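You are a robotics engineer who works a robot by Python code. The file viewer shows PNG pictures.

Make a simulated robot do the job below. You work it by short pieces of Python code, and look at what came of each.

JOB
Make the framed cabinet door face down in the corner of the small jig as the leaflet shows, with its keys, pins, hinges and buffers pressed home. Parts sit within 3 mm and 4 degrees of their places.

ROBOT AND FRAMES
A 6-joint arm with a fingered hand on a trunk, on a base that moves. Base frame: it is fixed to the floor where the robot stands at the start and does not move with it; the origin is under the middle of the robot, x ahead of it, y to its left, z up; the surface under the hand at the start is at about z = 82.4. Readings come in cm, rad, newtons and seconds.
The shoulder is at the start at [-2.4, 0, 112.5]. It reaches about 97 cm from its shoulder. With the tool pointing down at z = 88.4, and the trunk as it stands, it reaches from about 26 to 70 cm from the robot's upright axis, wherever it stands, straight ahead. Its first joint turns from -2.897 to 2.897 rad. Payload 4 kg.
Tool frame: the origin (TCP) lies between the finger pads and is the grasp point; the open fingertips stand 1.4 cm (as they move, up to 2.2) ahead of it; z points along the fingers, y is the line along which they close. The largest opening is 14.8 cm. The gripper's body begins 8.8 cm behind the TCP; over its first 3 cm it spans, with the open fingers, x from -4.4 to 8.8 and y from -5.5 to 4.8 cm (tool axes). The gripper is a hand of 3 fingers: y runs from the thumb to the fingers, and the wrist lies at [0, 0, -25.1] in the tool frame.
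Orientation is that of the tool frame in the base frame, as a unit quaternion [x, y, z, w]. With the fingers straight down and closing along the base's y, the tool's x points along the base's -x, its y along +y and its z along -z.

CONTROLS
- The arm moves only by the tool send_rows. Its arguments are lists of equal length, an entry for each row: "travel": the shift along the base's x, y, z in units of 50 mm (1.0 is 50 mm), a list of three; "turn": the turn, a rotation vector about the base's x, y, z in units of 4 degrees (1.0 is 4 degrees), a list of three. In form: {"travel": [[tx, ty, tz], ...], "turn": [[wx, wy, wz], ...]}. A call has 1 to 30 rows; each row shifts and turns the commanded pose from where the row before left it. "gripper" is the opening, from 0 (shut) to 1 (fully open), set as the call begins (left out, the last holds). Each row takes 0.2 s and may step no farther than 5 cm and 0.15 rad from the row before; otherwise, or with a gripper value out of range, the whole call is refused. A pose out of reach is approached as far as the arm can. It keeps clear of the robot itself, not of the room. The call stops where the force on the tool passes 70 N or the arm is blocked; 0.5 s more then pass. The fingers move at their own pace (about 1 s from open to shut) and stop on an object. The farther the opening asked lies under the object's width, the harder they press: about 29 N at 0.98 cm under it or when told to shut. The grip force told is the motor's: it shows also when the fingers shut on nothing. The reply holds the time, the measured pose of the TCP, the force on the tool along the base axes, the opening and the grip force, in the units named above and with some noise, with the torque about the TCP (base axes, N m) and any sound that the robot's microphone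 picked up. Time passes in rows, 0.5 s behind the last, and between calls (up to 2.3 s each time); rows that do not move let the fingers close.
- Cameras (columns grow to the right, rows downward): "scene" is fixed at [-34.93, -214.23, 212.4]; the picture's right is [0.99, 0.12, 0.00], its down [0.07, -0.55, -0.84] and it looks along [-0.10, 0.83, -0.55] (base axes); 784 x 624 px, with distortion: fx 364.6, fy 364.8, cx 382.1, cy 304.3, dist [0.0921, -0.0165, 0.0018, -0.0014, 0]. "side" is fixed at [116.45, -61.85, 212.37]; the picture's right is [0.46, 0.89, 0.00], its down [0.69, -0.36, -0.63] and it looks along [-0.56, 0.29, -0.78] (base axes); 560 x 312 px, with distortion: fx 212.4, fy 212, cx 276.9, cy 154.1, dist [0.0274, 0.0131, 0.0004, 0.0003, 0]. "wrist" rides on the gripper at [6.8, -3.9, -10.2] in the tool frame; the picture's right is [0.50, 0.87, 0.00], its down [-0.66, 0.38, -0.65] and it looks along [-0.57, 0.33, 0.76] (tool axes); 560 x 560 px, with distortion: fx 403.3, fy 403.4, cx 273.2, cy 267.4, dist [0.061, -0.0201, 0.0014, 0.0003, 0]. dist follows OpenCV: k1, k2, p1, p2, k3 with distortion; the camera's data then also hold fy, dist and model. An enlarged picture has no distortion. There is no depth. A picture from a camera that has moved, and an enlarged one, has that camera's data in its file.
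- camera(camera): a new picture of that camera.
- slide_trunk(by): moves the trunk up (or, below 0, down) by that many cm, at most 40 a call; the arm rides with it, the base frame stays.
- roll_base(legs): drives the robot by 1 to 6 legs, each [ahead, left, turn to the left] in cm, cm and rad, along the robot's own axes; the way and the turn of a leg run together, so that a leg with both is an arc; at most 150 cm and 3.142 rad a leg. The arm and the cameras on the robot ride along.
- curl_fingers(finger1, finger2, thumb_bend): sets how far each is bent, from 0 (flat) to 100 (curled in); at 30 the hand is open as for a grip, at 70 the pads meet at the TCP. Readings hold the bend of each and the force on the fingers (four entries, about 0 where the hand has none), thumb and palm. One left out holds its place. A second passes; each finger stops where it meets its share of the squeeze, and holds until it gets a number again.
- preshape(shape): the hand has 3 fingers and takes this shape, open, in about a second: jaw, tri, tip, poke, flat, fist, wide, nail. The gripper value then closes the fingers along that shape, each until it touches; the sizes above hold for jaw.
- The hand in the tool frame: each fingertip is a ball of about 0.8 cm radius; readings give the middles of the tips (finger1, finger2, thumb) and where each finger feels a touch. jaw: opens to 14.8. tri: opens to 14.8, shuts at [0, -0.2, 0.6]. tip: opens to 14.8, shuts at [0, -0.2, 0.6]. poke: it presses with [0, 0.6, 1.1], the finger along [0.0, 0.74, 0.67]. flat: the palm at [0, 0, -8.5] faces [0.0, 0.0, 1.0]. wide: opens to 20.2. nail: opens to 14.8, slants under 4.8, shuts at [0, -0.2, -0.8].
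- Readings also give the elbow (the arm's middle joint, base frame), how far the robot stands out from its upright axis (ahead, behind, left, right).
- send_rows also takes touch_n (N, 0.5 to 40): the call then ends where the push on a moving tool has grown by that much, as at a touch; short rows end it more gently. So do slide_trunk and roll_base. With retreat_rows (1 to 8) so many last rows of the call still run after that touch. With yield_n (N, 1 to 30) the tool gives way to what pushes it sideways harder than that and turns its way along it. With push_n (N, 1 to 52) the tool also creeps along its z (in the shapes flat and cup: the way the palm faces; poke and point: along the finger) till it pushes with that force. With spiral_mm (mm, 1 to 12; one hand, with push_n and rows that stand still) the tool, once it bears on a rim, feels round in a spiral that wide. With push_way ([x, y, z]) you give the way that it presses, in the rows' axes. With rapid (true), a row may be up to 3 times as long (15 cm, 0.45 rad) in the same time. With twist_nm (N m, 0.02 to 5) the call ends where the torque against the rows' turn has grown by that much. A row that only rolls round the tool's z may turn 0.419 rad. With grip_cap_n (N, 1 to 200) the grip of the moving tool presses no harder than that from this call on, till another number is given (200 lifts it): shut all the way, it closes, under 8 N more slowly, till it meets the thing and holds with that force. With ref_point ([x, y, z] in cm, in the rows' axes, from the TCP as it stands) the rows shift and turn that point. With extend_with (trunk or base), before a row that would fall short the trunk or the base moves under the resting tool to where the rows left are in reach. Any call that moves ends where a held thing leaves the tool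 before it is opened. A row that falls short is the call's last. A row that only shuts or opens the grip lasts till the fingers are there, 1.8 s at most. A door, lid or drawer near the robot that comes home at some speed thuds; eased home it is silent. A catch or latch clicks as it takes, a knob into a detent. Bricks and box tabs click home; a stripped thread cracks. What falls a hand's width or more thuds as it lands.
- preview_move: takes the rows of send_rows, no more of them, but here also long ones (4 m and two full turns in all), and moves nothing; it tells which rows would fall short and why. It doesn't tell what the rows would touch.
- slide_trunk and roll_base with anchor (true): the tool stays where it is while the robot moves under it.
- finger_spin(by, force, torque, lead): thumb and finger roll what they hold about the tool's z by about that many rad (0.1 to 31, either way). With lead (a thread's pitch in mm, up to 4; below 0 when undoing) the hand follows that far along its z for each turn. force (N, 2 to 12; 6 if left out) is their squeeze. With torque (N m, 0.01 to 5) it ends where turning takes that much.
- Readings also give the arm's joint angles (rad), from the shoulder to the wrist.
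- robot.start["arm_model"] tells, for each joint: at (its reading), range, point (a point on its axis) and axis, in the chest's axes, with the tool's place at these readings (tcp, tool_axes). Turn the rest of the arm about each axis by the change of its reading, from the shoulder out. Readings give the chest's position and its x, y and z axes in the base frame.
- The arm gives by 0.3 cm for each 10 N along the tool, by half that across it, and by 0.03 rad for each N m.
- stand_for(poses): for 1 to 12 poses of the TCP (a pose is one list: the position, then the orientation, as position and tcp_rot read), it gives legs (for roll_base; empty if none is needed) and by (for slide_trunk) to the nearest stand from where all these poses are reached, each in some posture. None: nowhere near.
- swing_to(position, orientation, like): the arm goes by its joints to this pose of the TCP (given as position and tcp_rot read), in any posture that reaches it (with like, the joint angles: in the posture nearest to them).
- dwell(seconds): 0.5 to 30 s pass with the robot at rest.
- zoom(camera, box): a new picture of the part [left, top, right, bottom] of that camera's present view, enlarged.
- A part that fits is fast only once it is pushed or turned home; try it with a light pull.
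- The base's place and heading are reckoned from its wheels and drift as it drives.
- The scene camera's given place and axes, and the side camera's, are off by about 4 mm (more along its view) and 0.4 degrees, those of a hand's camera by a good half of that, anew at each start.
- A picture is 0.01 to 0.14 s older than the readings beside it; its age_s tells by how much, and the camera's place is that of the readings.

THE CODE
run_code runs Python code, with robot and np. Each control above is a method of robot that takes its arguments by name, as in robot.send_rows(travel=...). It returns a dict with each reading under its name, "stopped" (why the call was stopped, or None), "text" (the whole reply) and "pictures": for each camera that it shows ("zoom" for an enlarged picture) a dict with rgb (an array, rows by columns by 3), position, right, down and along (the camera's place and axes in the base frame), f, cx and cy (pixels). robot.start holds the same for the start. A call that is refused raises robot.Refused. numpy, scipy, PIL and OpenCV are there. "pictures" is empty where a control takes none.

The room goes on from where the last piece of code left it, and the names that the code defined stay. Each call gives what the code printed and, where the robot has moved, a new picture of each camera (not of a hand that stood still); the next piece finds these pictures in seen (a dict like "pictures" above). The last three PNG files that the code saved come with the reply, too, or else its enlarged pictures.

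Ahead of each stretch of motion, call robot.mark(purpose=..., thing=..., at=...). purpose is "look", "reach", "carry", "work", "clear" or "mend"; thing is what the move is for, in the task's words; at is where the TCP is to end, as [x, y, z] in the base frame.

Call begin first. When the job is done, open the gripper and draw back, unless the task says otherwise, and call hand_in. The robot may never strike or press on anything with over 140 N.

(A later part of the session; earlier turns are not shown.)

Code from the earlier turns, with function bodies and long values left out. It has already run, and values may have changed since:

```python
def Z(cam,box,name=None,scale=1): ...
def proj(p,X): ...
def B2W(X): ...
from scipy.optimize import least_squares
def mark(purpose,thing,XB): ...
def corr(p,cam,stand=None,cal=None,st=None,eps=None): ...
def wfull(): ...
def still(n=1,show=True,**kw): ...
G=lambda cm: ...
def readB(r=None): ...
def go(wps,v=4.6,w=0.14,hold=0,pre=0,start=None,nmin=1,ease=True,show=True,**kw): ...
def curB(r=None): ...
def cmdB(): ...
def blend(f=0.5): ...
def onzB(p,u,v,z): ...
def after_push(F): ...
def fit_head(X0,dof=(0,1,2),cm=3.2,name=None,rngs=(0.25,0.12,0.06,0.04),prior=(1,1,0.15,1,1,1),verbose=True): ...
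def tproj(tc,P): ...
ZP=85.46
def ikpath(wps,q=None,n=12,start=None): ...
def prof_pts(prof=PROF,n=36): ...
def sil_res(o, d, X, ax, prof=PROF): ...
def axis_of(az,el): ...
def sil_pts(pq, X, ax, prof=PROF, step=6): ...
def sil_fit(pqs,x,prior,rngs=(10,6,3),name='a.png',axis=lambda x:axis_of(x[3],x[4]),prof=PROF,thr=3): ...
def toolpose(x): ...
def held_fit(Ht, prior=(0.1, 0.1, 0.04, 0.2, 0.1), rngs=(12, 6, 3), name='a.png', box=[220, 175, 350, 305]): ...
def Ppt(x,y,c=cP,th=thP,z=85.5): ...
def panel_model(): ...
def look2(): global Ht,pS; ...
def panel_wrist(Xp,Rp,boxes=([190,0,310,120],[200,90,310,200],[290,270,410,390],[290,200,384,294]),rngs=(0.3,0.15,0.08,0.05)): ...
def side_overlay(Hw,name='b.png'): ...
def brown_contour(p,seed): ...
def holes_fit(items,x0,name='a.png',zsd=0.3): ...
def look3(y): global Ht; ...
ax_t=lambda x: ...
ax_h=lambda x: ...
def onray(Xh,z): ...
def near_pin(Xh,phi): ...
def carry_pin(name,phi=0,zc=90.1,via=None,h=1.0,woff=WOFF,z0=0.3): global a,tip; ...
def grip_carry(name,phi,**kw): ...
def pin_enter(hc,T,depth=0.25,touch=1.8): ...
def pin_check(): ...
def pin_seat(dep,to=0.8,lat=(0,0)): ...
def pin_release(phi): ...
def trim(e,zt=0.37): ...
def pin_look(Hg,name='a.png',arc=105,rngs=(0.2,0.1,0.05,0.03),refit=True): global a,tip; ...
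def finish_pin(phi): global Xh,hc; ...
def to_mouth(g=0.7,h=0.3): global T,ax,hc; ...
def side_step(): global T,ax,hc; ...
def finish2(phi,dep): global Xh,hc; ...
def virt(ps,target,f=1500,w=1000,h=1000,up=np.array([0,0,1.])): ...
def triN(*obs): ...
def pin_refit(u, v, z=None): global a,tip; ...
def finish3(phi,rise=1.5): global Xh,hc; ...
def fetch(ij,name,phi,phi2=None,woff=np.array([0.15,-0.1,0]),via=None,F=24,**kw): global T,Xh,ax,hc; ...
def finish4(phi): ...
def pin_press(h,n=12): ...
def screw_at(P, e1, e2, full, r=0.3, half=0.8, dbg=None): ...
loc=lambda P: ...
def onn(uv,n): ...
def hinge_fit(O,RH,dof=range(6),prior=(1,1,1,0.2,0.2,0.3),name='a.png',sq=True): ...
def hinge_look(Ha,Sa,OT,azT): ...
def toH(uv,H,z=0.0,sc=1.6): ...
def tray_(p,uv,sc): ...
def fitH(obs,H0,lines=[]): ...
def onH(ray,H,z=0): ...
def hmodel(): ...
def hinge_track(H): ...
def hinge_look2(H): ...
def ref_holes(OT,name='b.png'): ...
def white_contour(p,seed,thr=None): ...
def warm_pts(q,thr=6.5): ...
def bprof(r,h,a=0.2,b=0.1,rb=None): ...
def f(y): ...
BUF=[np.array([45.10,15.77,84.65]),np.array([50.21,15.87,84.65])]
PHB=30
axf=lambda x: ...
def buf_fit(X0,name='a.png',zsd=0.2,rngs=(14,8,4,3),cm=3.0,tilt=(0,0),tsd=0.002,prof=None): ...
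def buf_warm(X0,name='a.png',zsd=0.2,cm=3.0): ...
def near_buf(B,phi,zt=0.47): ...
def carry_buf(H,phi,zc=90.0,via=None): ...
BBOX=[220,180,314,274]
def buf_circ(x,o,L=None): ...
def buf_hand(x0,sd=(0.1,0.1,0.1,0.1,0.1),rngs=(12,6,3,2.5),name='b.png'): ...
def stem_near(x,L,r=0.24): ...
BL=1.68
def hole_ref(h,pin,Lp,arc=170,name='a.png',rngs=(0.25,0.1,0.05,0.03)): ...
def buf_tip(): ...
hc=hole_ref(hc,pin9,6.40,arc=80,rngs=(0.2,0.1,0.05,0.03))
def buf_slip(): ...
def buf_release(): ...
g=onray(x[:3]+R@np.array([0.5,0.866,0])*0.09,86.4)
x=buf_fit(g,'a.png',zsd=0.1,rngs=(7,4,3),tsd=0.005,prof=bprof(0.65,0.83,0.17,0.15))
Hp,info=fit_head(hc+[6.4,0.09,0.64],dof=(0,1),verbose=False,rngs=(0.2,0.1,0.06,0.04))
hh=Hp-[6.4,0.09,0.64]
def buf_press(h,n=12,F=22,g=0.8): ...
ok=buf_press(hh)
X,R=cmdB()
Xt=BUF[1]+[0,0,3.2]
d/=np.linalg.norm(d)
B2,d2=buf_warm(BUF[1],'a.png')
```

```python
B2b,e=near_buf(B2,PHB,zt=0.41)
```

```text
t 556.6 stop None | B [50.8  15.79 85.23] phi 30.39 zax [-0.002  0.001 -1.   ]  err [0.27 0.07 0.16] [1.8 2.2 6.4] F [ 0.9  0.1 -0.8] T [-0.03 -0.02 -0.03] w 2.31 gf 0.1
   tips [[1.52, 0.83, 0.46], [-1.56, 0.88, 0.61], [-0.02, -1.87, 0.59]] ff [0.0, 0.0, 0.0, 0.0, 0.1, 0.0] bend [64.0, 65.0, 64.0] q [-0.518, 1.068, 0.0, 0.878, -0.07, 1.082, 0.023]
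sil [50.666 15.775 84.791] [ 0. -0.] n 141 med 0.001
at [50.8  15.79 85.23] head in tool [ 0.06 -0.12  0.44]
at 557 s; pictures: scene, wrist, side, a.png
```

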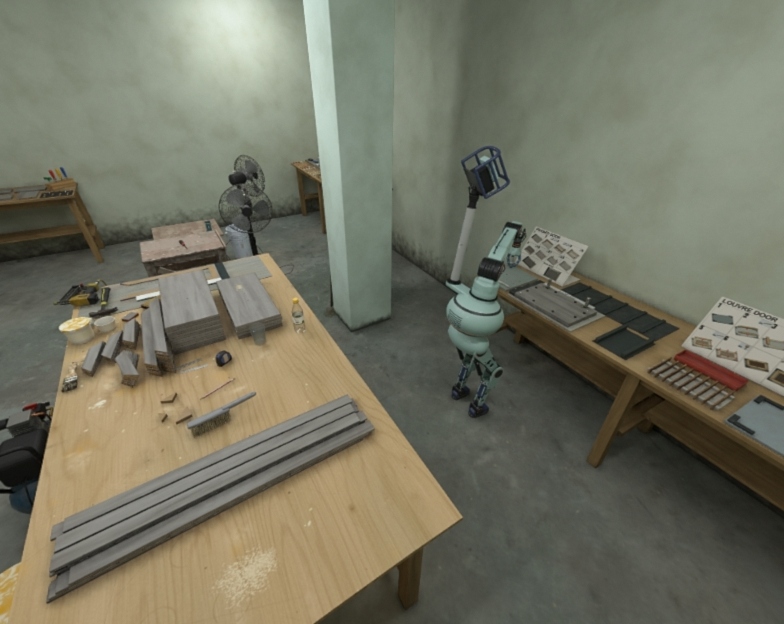

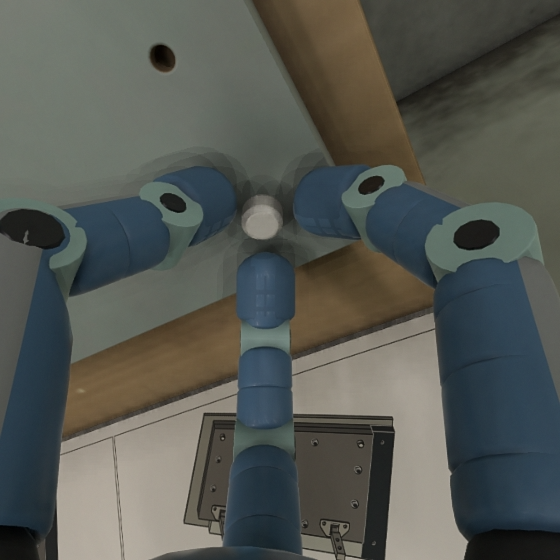

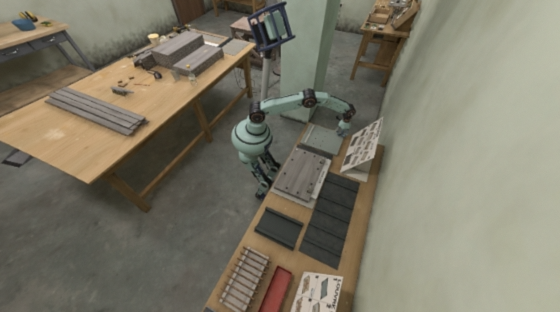

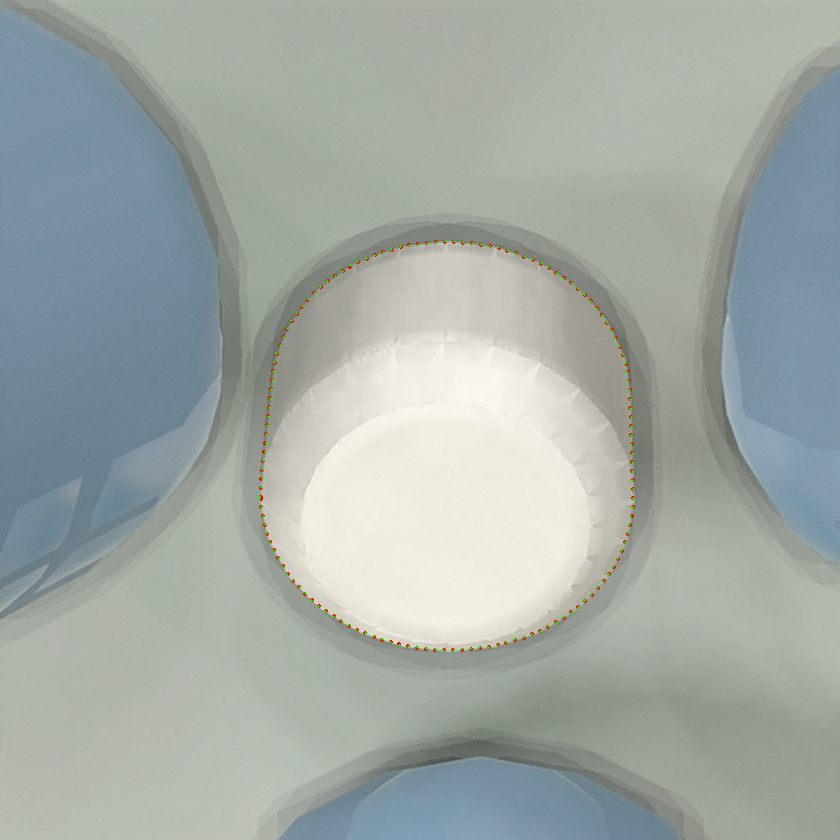

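```python
xs,_,_=buf_hand(np.r_[e,0,0],name=None)
X,R=cmdB(); r=go([(X+R@np.array([0.05,-0.14,0.05]),R)],nmin=1,show=False)
r=still(3,gripper=0,grip_cap_n=7)
if min(r['finger forces'][i] for i in (0,1,4))>2.5:
    xb,axb,tc=buf_hand(np.array([-0.03,0.11,0.3,0,0]),sd=(0.08,0.08,0.05,0.05,0.05),name='b.png')
```

```text
held [ 0.138 -0.164  0.356] tilt [-0.2  0. ] n 62 inl 53 sd [0.007 0.004 0.012 0.003 0.004]
t 558.5 stop None | B [50.48 15.55 85.03] phi 30.37 zax [-0.003  0.002 -1.   ]  err [ 0.1  -0.14  0.01] [2.1 3.7 6. ] F [-0.4  0.6 -0.6] T [-0.01 -0.   -0.01] w 1.04 gf 6.8
   tips [[1.09, 0.68, 0.57], [-1.02, 0.58, 0.45], [0.03, -1.24, 0.64]] ff [5.8, 5.6, 0.1, 0.1, 5.6, 0.1] bend [68.0, 69.0, 67.0] q [-0.52, 1.061, 0.0, 0.894, -0.072, 1.073, 0.024]
   >> mean force: [0.12, -0.06, 0.23]
   >> touch: [[0.62, 0.41, 0.48], [-0.53, 0.32, 0.51], [-0.04, -0.6, 0.58]]
held [-0.029  0.141  0.293] tilt [ 0.7 -2.9] n 63 inl 55 sd [0.008 0.004 0.013 0.003 0.004]
at 559 s; pictures: scene, wrist, side, b.png
```

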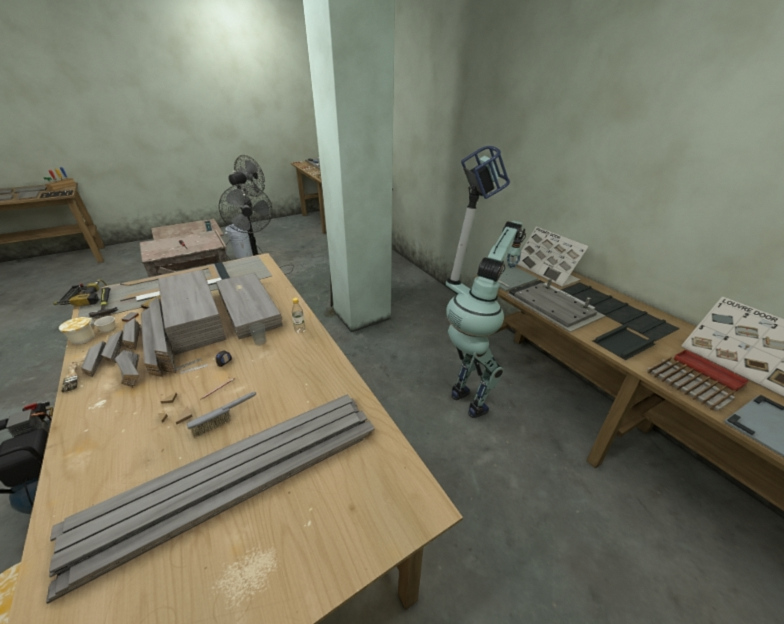

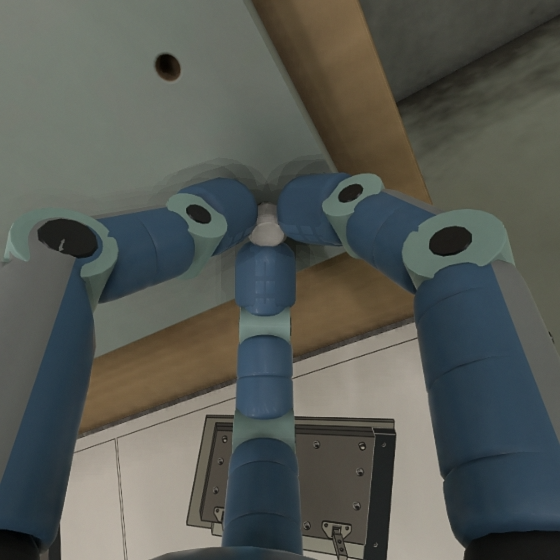

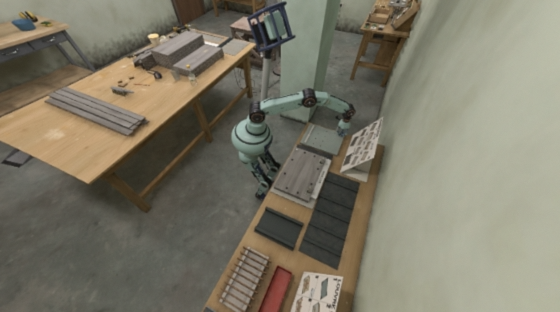

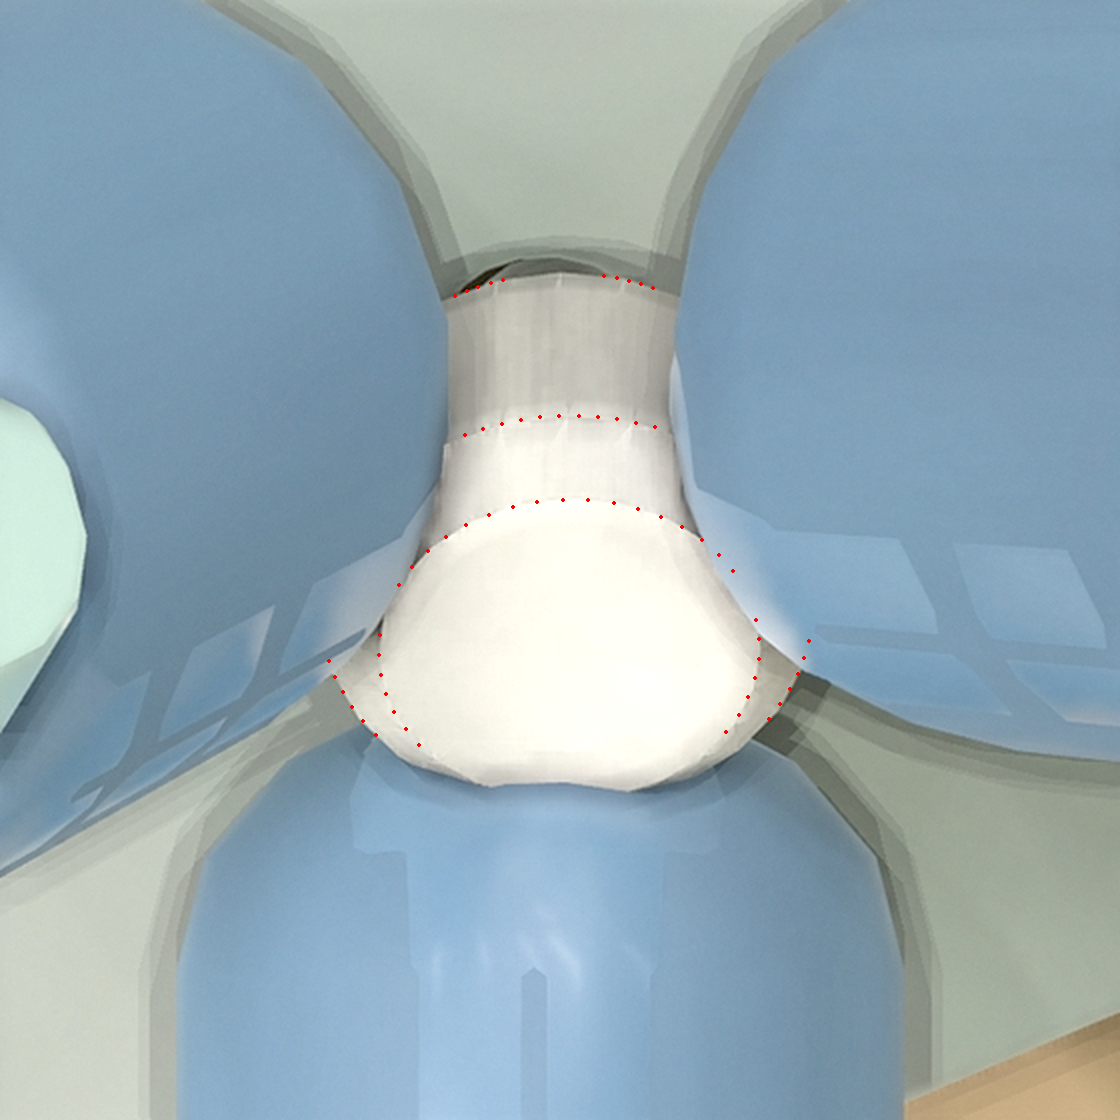

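```python
H2g=np.array([24.63,-51.65,ZP])
r=carry_buf(H2g,PHB,zc=90.3,via=[(33,-17)])
xb,axb,tc=buf_hand(xb,sd=(0.08,0.08,0.04,0.05,0.05),name='b.png')
full=wfull(); q=corr(full,'wrist'); print(proj(q,B2W(H2g))); p=Z('wrist',[220,140,314,234],'a.png',1.5)
```

```text
t 563.5 stop None | B [ 24.53 -51.59  89.04] phi 30.31 zax [-0.001  0.003 -1.   ]  err [0.   0.08 0.38] [3.2 1.1 5.3] F [ 0.4 -0.3 -0.2] T [0.03 0.02 0.03] w 1.05 gf 7.3
   tips [[1.09, 0.68, 0.57], [-1.02, 0.58, 0.45], [0.03, -1.0, 0.44]] ff [5.7, 5.3, 0.0, 0.0, 5.1, 0.0] bend [68.0, 68.0, 68.0] q [0.799, 0.524, 0.0, 1.946, 0.175, 0.59, -1.464]
   >> touch: [[0.61, 0.42, 0.48], [-0.42, 0.32, 0.47], [-0.01, -0.61, 0.67]]
held [0.076 0.104 0.049] tilt [ 3.2 -3.9] n 63 inl 37 sd [0.012 0.007 0.02  0.005 0.005]
[265.72563116 183.33130819]
at 564 s; pictures: scene, wrist, side, b.png, a.png
```

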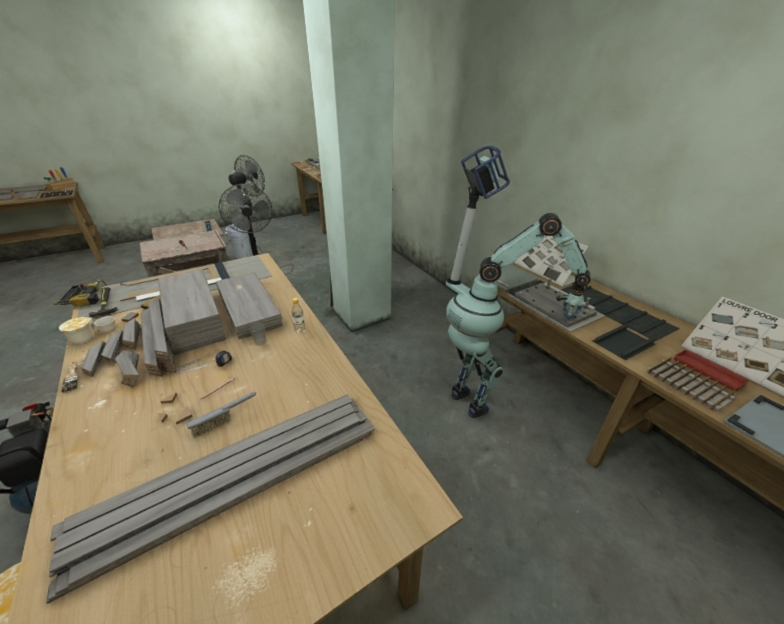

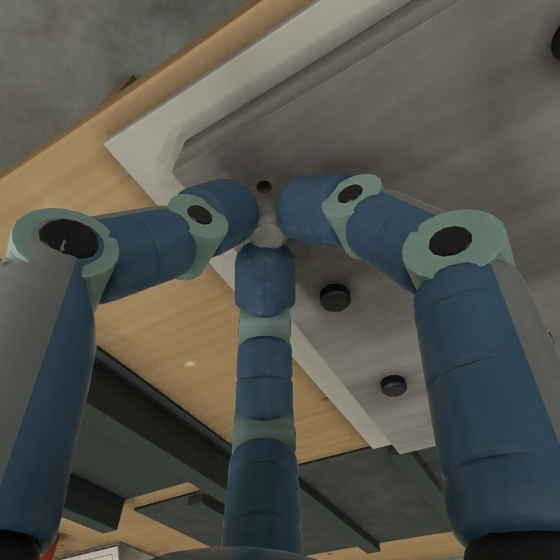

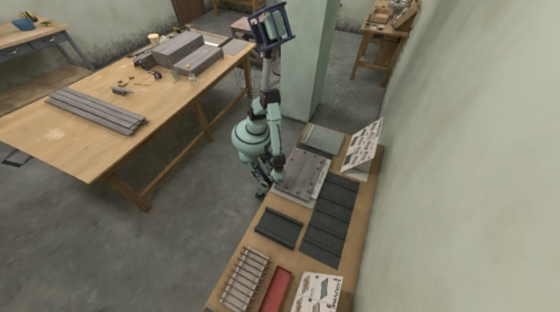

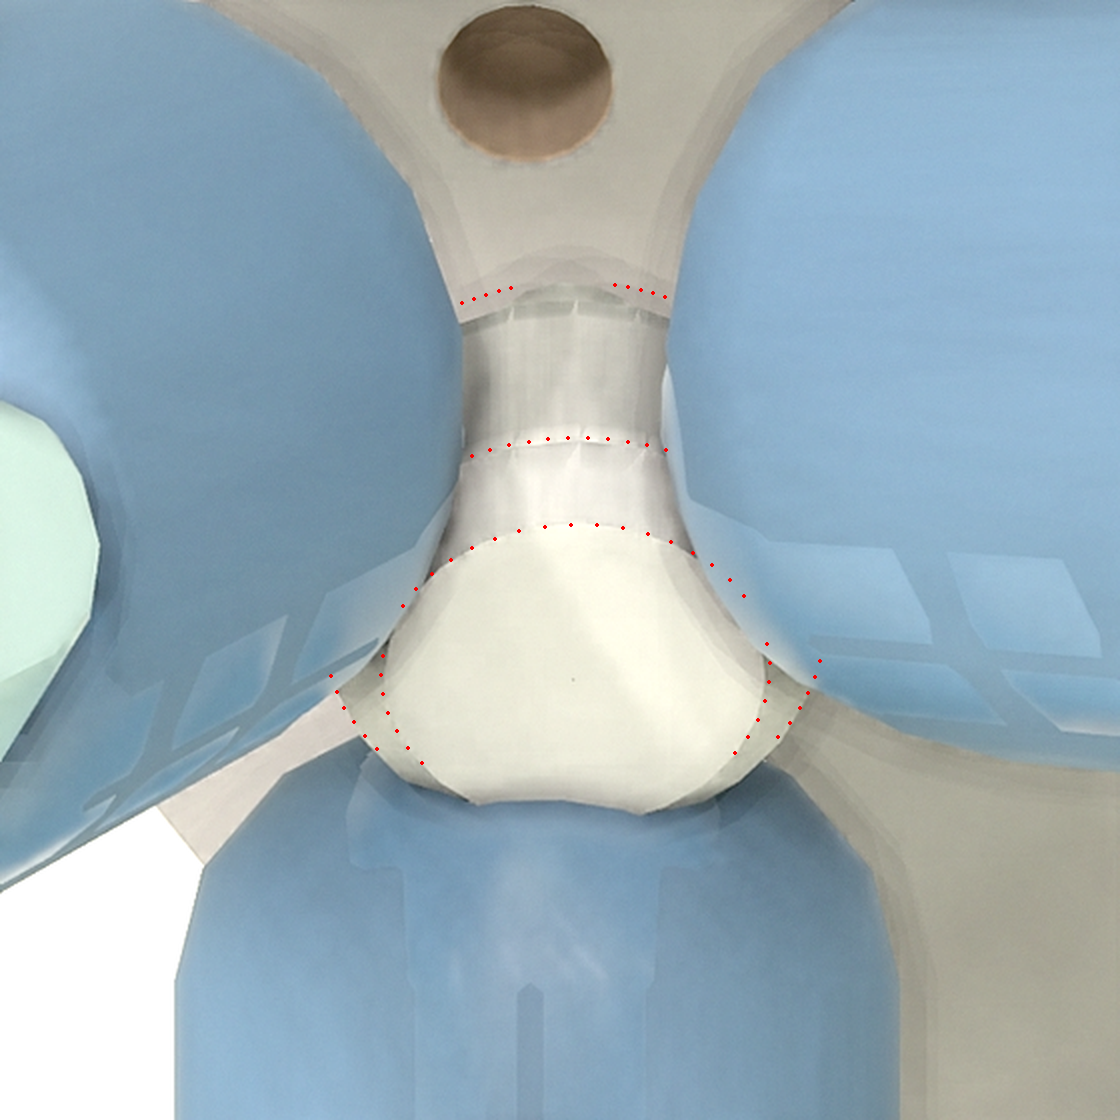

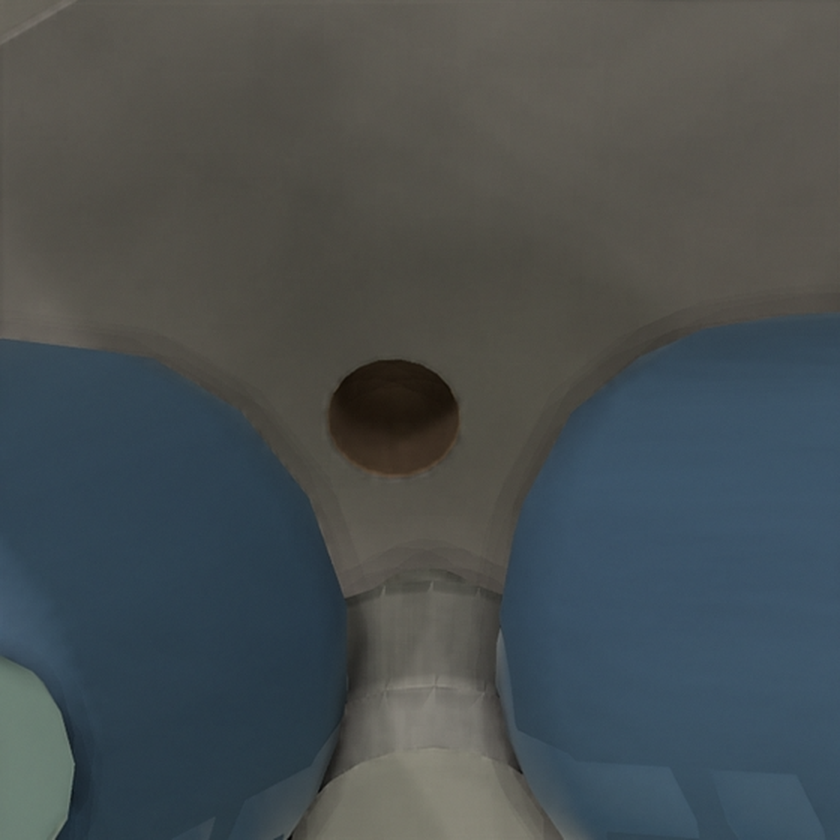

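```python
xb,axb,tc=buf_hand(np.array([-0.02,0.15,0.18,0,-0.02]),sd=(0.08,0.08,0.03,0.04,0.04),rngs=(4,3,2.5),name='b.png')
print([((tproj(tc,stem_near(xb,L))+0.5)*2).round(1) for L in (1.55,1.6,1.65)])
pin2=np.array([6.39,0.0,0.64]); h=onzB(corr(wfull(),'wrist'),264,187,ZP); hc=hole_ref(h,pin2,6.39); T,ax=buf_tip(); print(hc,(hc-T).round(3),ax.round(3),curB()[0],readB()[0])
```

```text
held [-0.088  0.191  0.288] tilt [ 0.5 -1.7] n 64 inl 55 sd [0.009 0.005 0.015 0.004 0.004]
[array([567.9, 275.8]), array([567.7, 266.1]), array([567.6, 256.5])]
rim [ 24.725 -51.781   0.275] n 47 inl 46
pin [ 6.47e+00 -6.00e-03  6.40e-01] 20 z 85.612
[ 24.67456273 -51.74906086  85.56659619] [-0.032 -0.174 -1.506] [-0.019 -0.002 -1.   ] [ 24.530283   -51.59373896  89.03979552] [ 24.53154892 -51.56420848  88.93      ]
at 564 s; pictures: b.png, a.png
```

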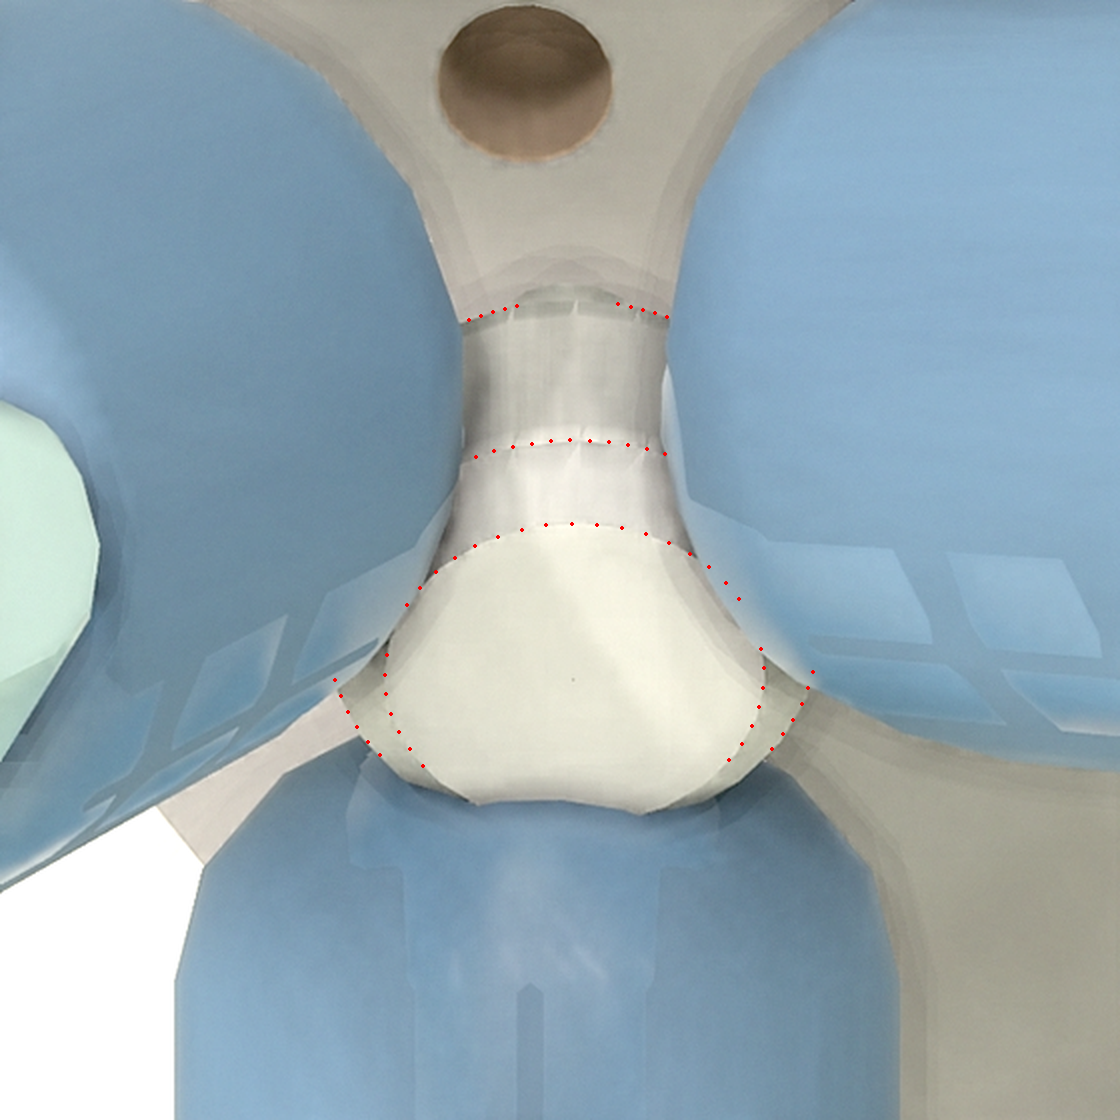

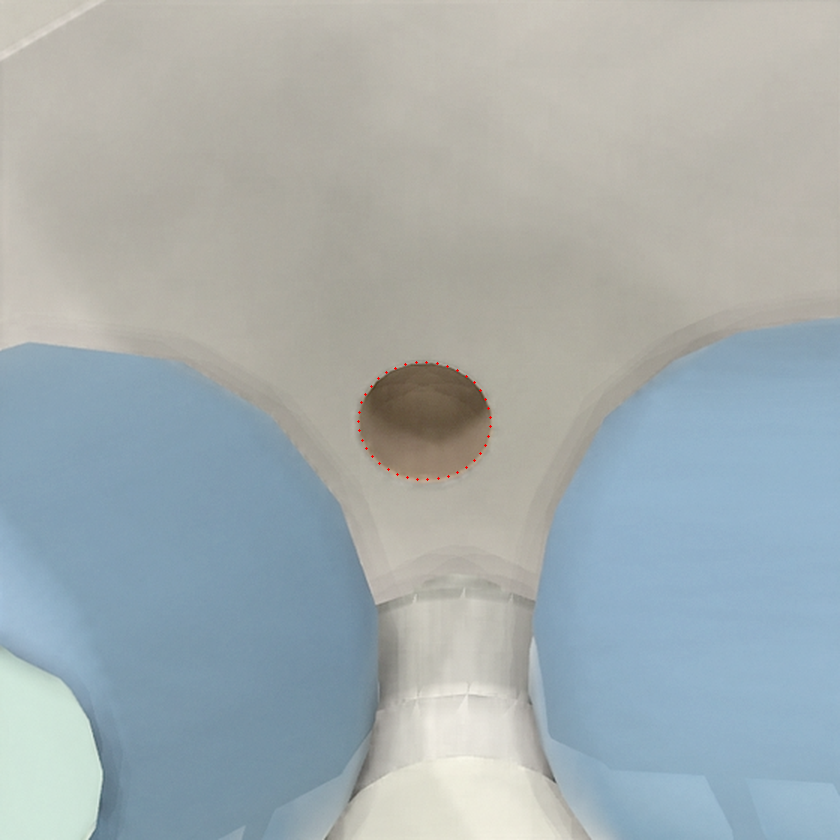

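```python
xb=np.array([-0.045,0.166,0.22,-0.022,-0.038]); T,ax=buf_tip(); d=hc-T; print(d.round(3)); ref=Z('wrist',BBOX)
X,R=cmdB(); r=go([(X+[0.65*d[0],0.65*d[1],d[2]+0.42],R)],v=0.35,touch_n=1.5)
dv=buf_slip(); hc=hole_ref(hc,pin2,6.39,arc=70,rngs=(0.2,0.1,0.05,0.03),name='b.png'); T,ax=buf_tip(); print((hc-T).round(3),ax.round(3))
```

```text
[ 0.002 -0.168 -1.574]
t 564.7 stop None | B [ 24.75 -51.8   87.85] phi 30.38 zax [-0.002  0.003 -1.   ]  err [ 0.22 -0.07  0.18] [0.9 1.  4. ] F [ 0.   0.  -0.3] T [ 0.04  0.02 -0.01] w 1.05 gf 6.9
   tips [[1.09, 0.68, 0.57], [-1.02, 0.58, 0.45], [0.03, -1.0, 0.44]] ff [5.7, 5.2, 0.0, 0.0, 5.1, 0.0] bend [68.0, 68.0, 67.0] q [0.798, 0.552, 0.0, 1.937, 0.178, 0.571, -1.468]
   >> touch: [[0.65, 0.41, 0.5], [-0.46, 0.32, 0.45], [0.0, -0.52, 0.67]]
head moved px [0 0] 0.98 tip depth -0.38
rim [ 24.779 -51.795   0.275] n 47 inl 47
pin [6.435e+00 4.000e-03 6.400e-01] 23 z 85.538
[-0.137  0.015 -0.436] [-0.015 -0.02  -1.   ]
at 565 s; pictures: scene, wrist, side, a.png, b.png
```

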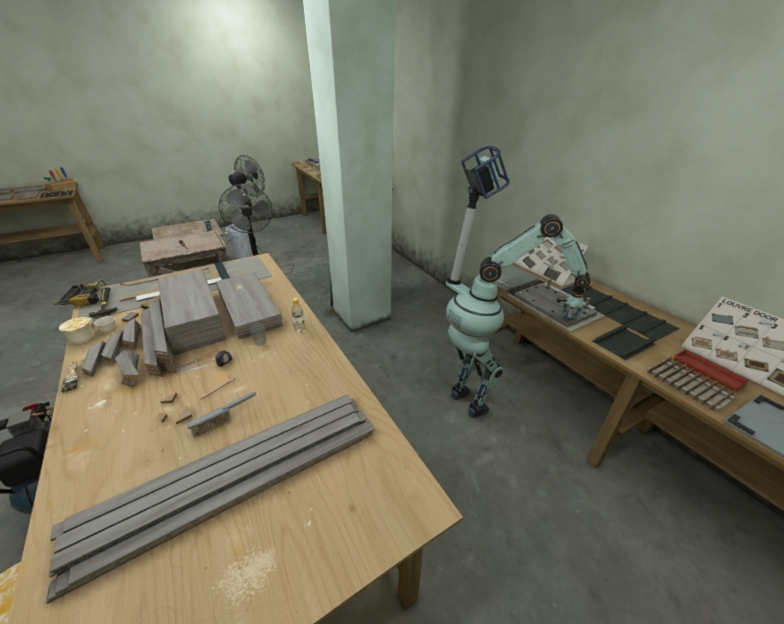

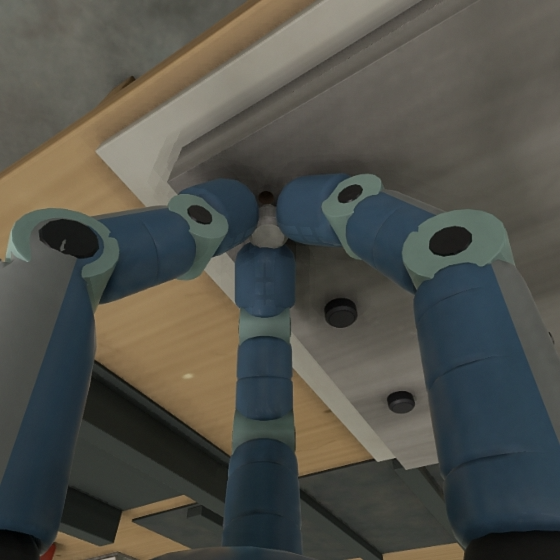

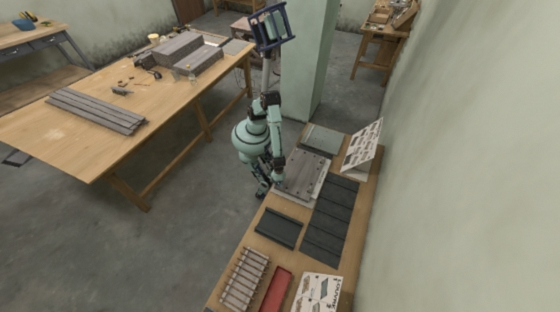

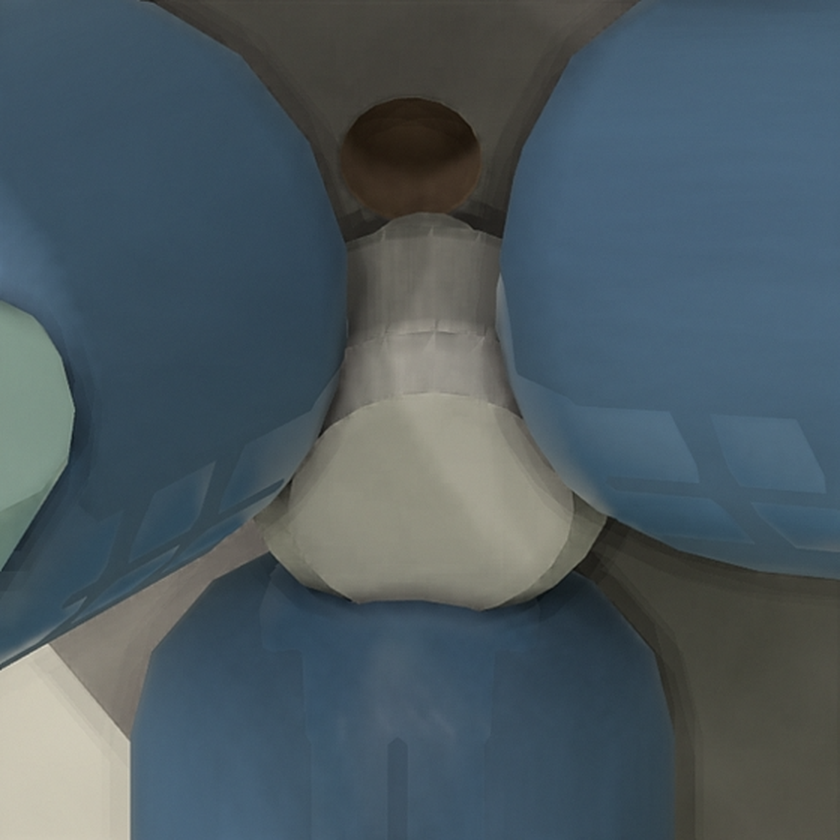

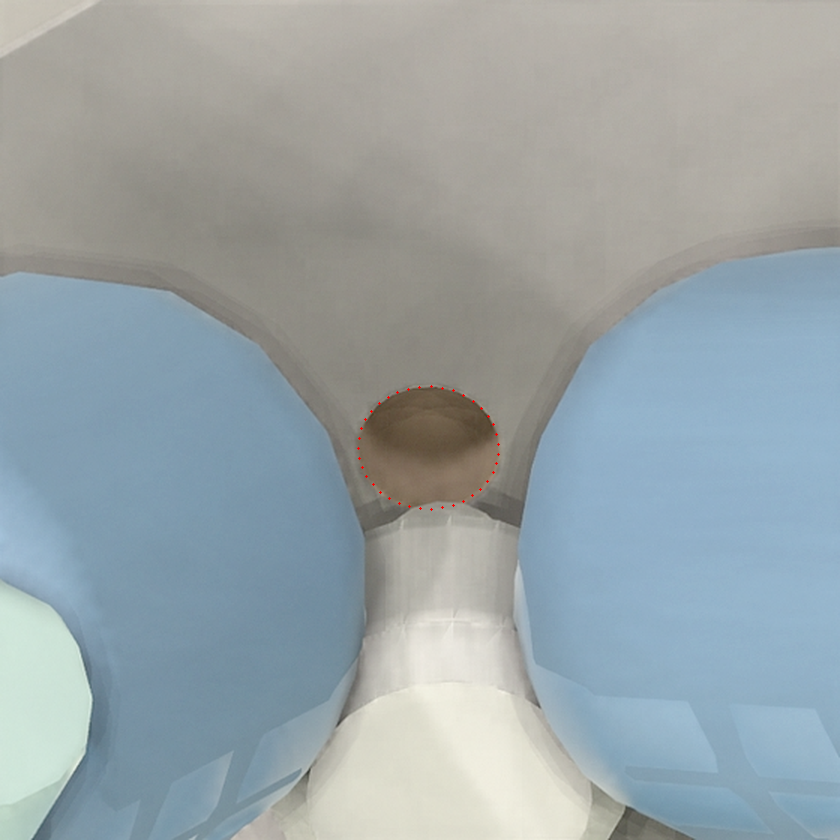

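```python
d=hc-T; X,R=cmdB(); r=go([(X+[0.7*d[0],0.7*d[1],d[2]+0.2],R)],v=0.13,touch_n=1.5,ease=False)
dv=buf_slip(); hc=hole_ref(hc,pin2,6.39,arc=60,rngs=(0.15,0.08,0.05,0.03),name='b.png'); T,ax=buf_tip(); print((hc-T).round(3),ax.round(3))
```

```text
t 565.5 stop None | B [ 24.69 -51.67  87.46] phi 30.32 zax [-0.002  0.004 -1.   ]  err [0.25 0.06 0.03] [2.3 1.  3. ] F [-0.1  0.1 -0.8] T [-0.03  0.03 -0.03] w 1.05 gf 7.0
   tips [[1.05, 0.71, 0.54], [-1.02, 0.63, 0.57], [0.03, -1.0, 0.44]] ff [6.1, 5.2, 0.0, 0.0, 5.3, 0.0] bend [68.0, 68.0, 67.0] q [0.798, 0.559, 0.0, 1.937, 0.18, 0.564, -1.47]
   >> touch: [[0.61, 0.51, 0.58], [-0.61, 0.33, 0.54], [0.0, -0.51, 0.52]]
head moved px [ 9 12] 0.96 tip depth -0.05
rim [ 24.667 -51.608   0.275] n 47 inl 47
pin [6.386e+00 3.000e-03 6.400e-01] 21 z 85.454
[-0.161  0.047 -0.109] [-0.015 -0.019 -1.   ]
at 565 s; pictures: scene, wrist, side, a.png, b.png
```

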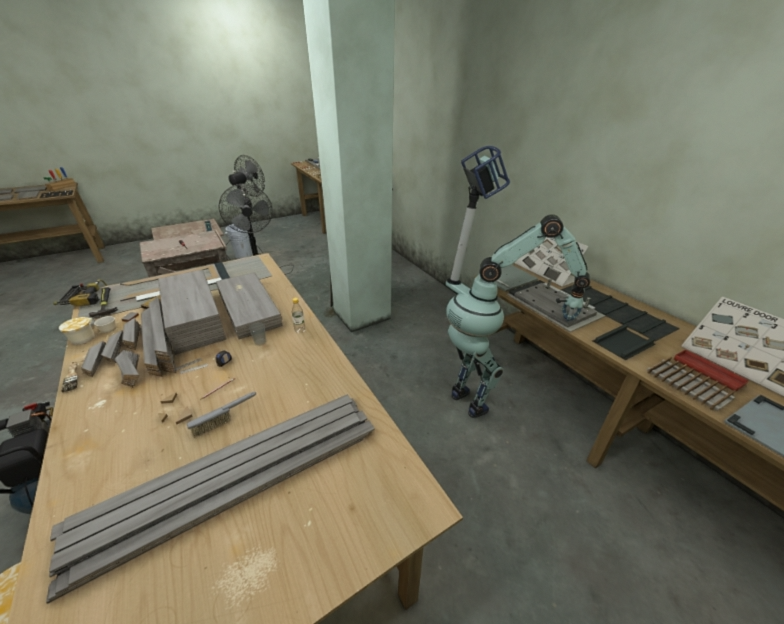

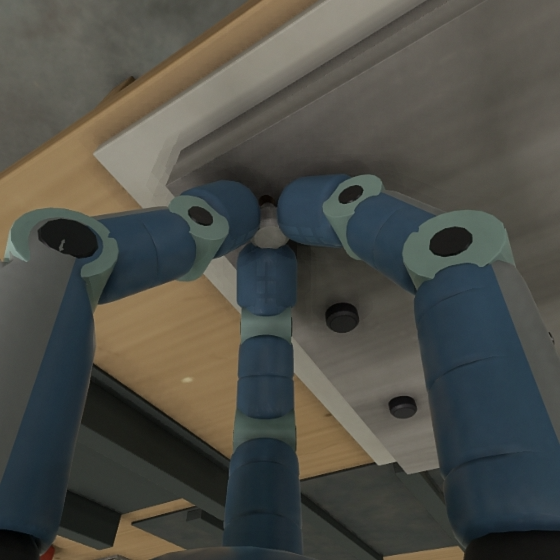

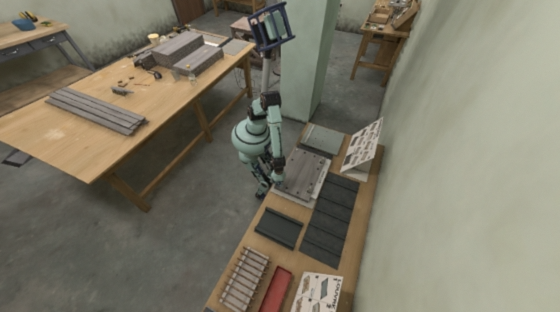

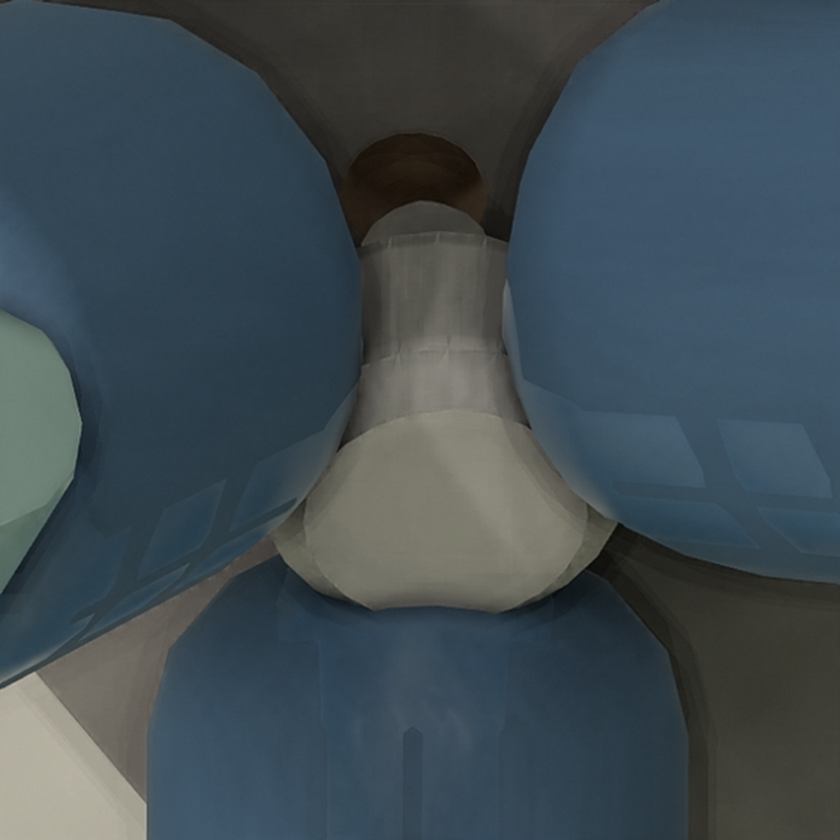

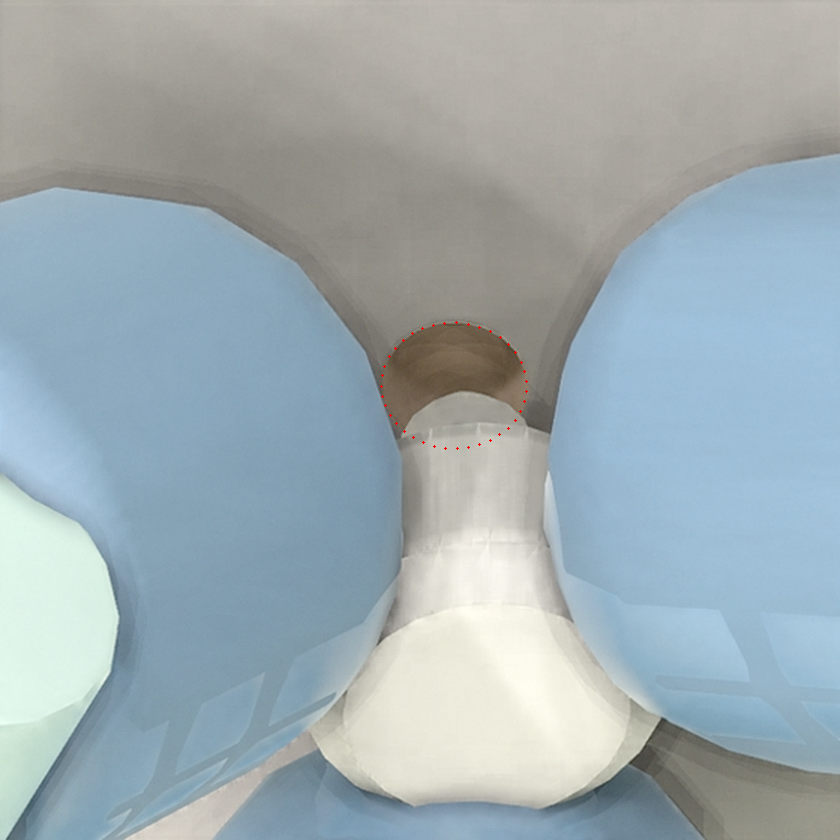

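```python
def buf_tipfit(x0,uv,zsd=0.02):
    x,axb,tc_=buf_hand(x0,sd=(0.08,0.08,zsd,0.1,0.1),rngs=(6,4,3,2.5),name='b.png'); 
    cam=tc_[0]; x[:3]=cam+(x[:3]-cam)*(x0[2]-cam[2])/(x[2]-cam[2])
    s=least_squares(lambda y:tproj(tc_,stem_near(np.r_[x[:3],y],1.58))-(np.array(uv)+0.5)/1.5+0.5,x[3:]); print('tilt from tip',np.degrees(s.x).round(1)); return np.r_[x[:3],s.x]
def buf_tip():
    X,R=curB(); a_=np.r_[xb[3:],1.]; a_/=np.linalg.norm(a_); return X+R@(xb[:3]+BL*a_),R@a_
# same measure on the earlier picture for comparison
print(least_squares(lambda y:tproj(tc,stem_near(np.r_[xb[:3],y],1.58))-(np.array([426,212])+0.5)/1.5+0.5,[0,0]).x)
xb=buf_tipfit(np.array([-0.05,0.22,0.19,0.04,-0.08]),(422,201)); T,ax=buf_tip(); print(xb.round(3),(hc-T).round(3),ax.round(3))
```

```text
[-0.0222482  -0.01011986]
held [-0.096  0.256  0.275] tilt [ 2.9 -5.8] n 62 inl 52 sd [0.008 0.005 0.013 0.004 0.004]
tilt from tip [ 1.  -4.3]
[-0.04   0.225  0.19   0.018 -0.075] [-0.108  0.011 -0.143] [-0.075 -0.018 -0.997]
at 565 s; pictures: b.png
```

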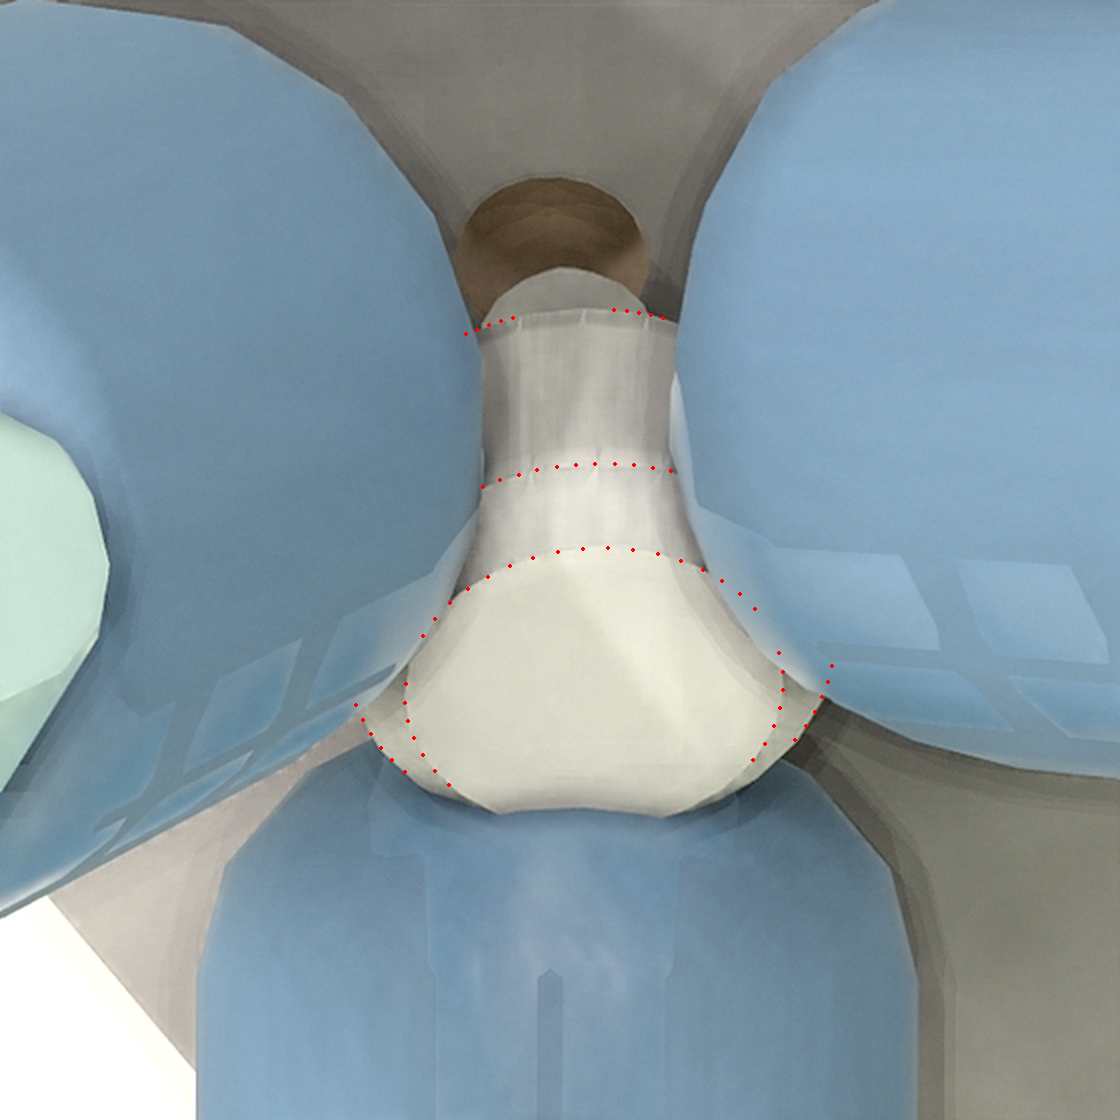

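```python
ref=Z('wrist',BBOX); d=hc-T; X,R=cmdB(); r=go([(X+[d[0]*0.95,d[1],0.0],R)],v=0.12,touch_n=1.5,ease=False)
dv=buf_slip(); hc=hole_ref(hc,pin2,6.39,arc=55,rngs=(0.15,0.08,0.05,0.03),name=None); T,ax=buf_tip(); print((hc-T).round(3),ax.round(3))
```

```text
t 566.1 stop None | B [ 24.44 -51.68  87.39] phi 30.24 zax [-0.003  0.004 -1.   ]  err [ 0.11  0.04 -0.04] [2.8 2.5 1.5] F [-0.2 -0.2  0.8] T [-0.01 -0.01 -0.01] w 1.05 gf 7.1
   tips [[1.05, 0.71, 0.54], [-1.02, 0.63, 0.57], [0.03, -1.0, 0.44]] ff [6.1, 5.5, 0.0, 0.1, 5.1, 0.0] bend [68.0, 68.0, 67.0] q [0.798, 0.557, 0.0, 1.944, 0.182, 0.557, -1.473]
   >> touch: [[0.62, 0.45, 0.47], [-0.54, 0.41, 0.52], [0.0, -0.55, 0.51]]
head moved px [0 0] 1.0 tip depth -0.07
rim [ 24.611 -51.718   0.275] n 41 inl 41
pin [ 6.401 -0.01   0.64 ] 21 z 85.478
[ 0.078 -0.088 -0.054] [-0.076 -0.017 -0.997]
at 566 s; pictures: scene, wrist, side, a.png
```

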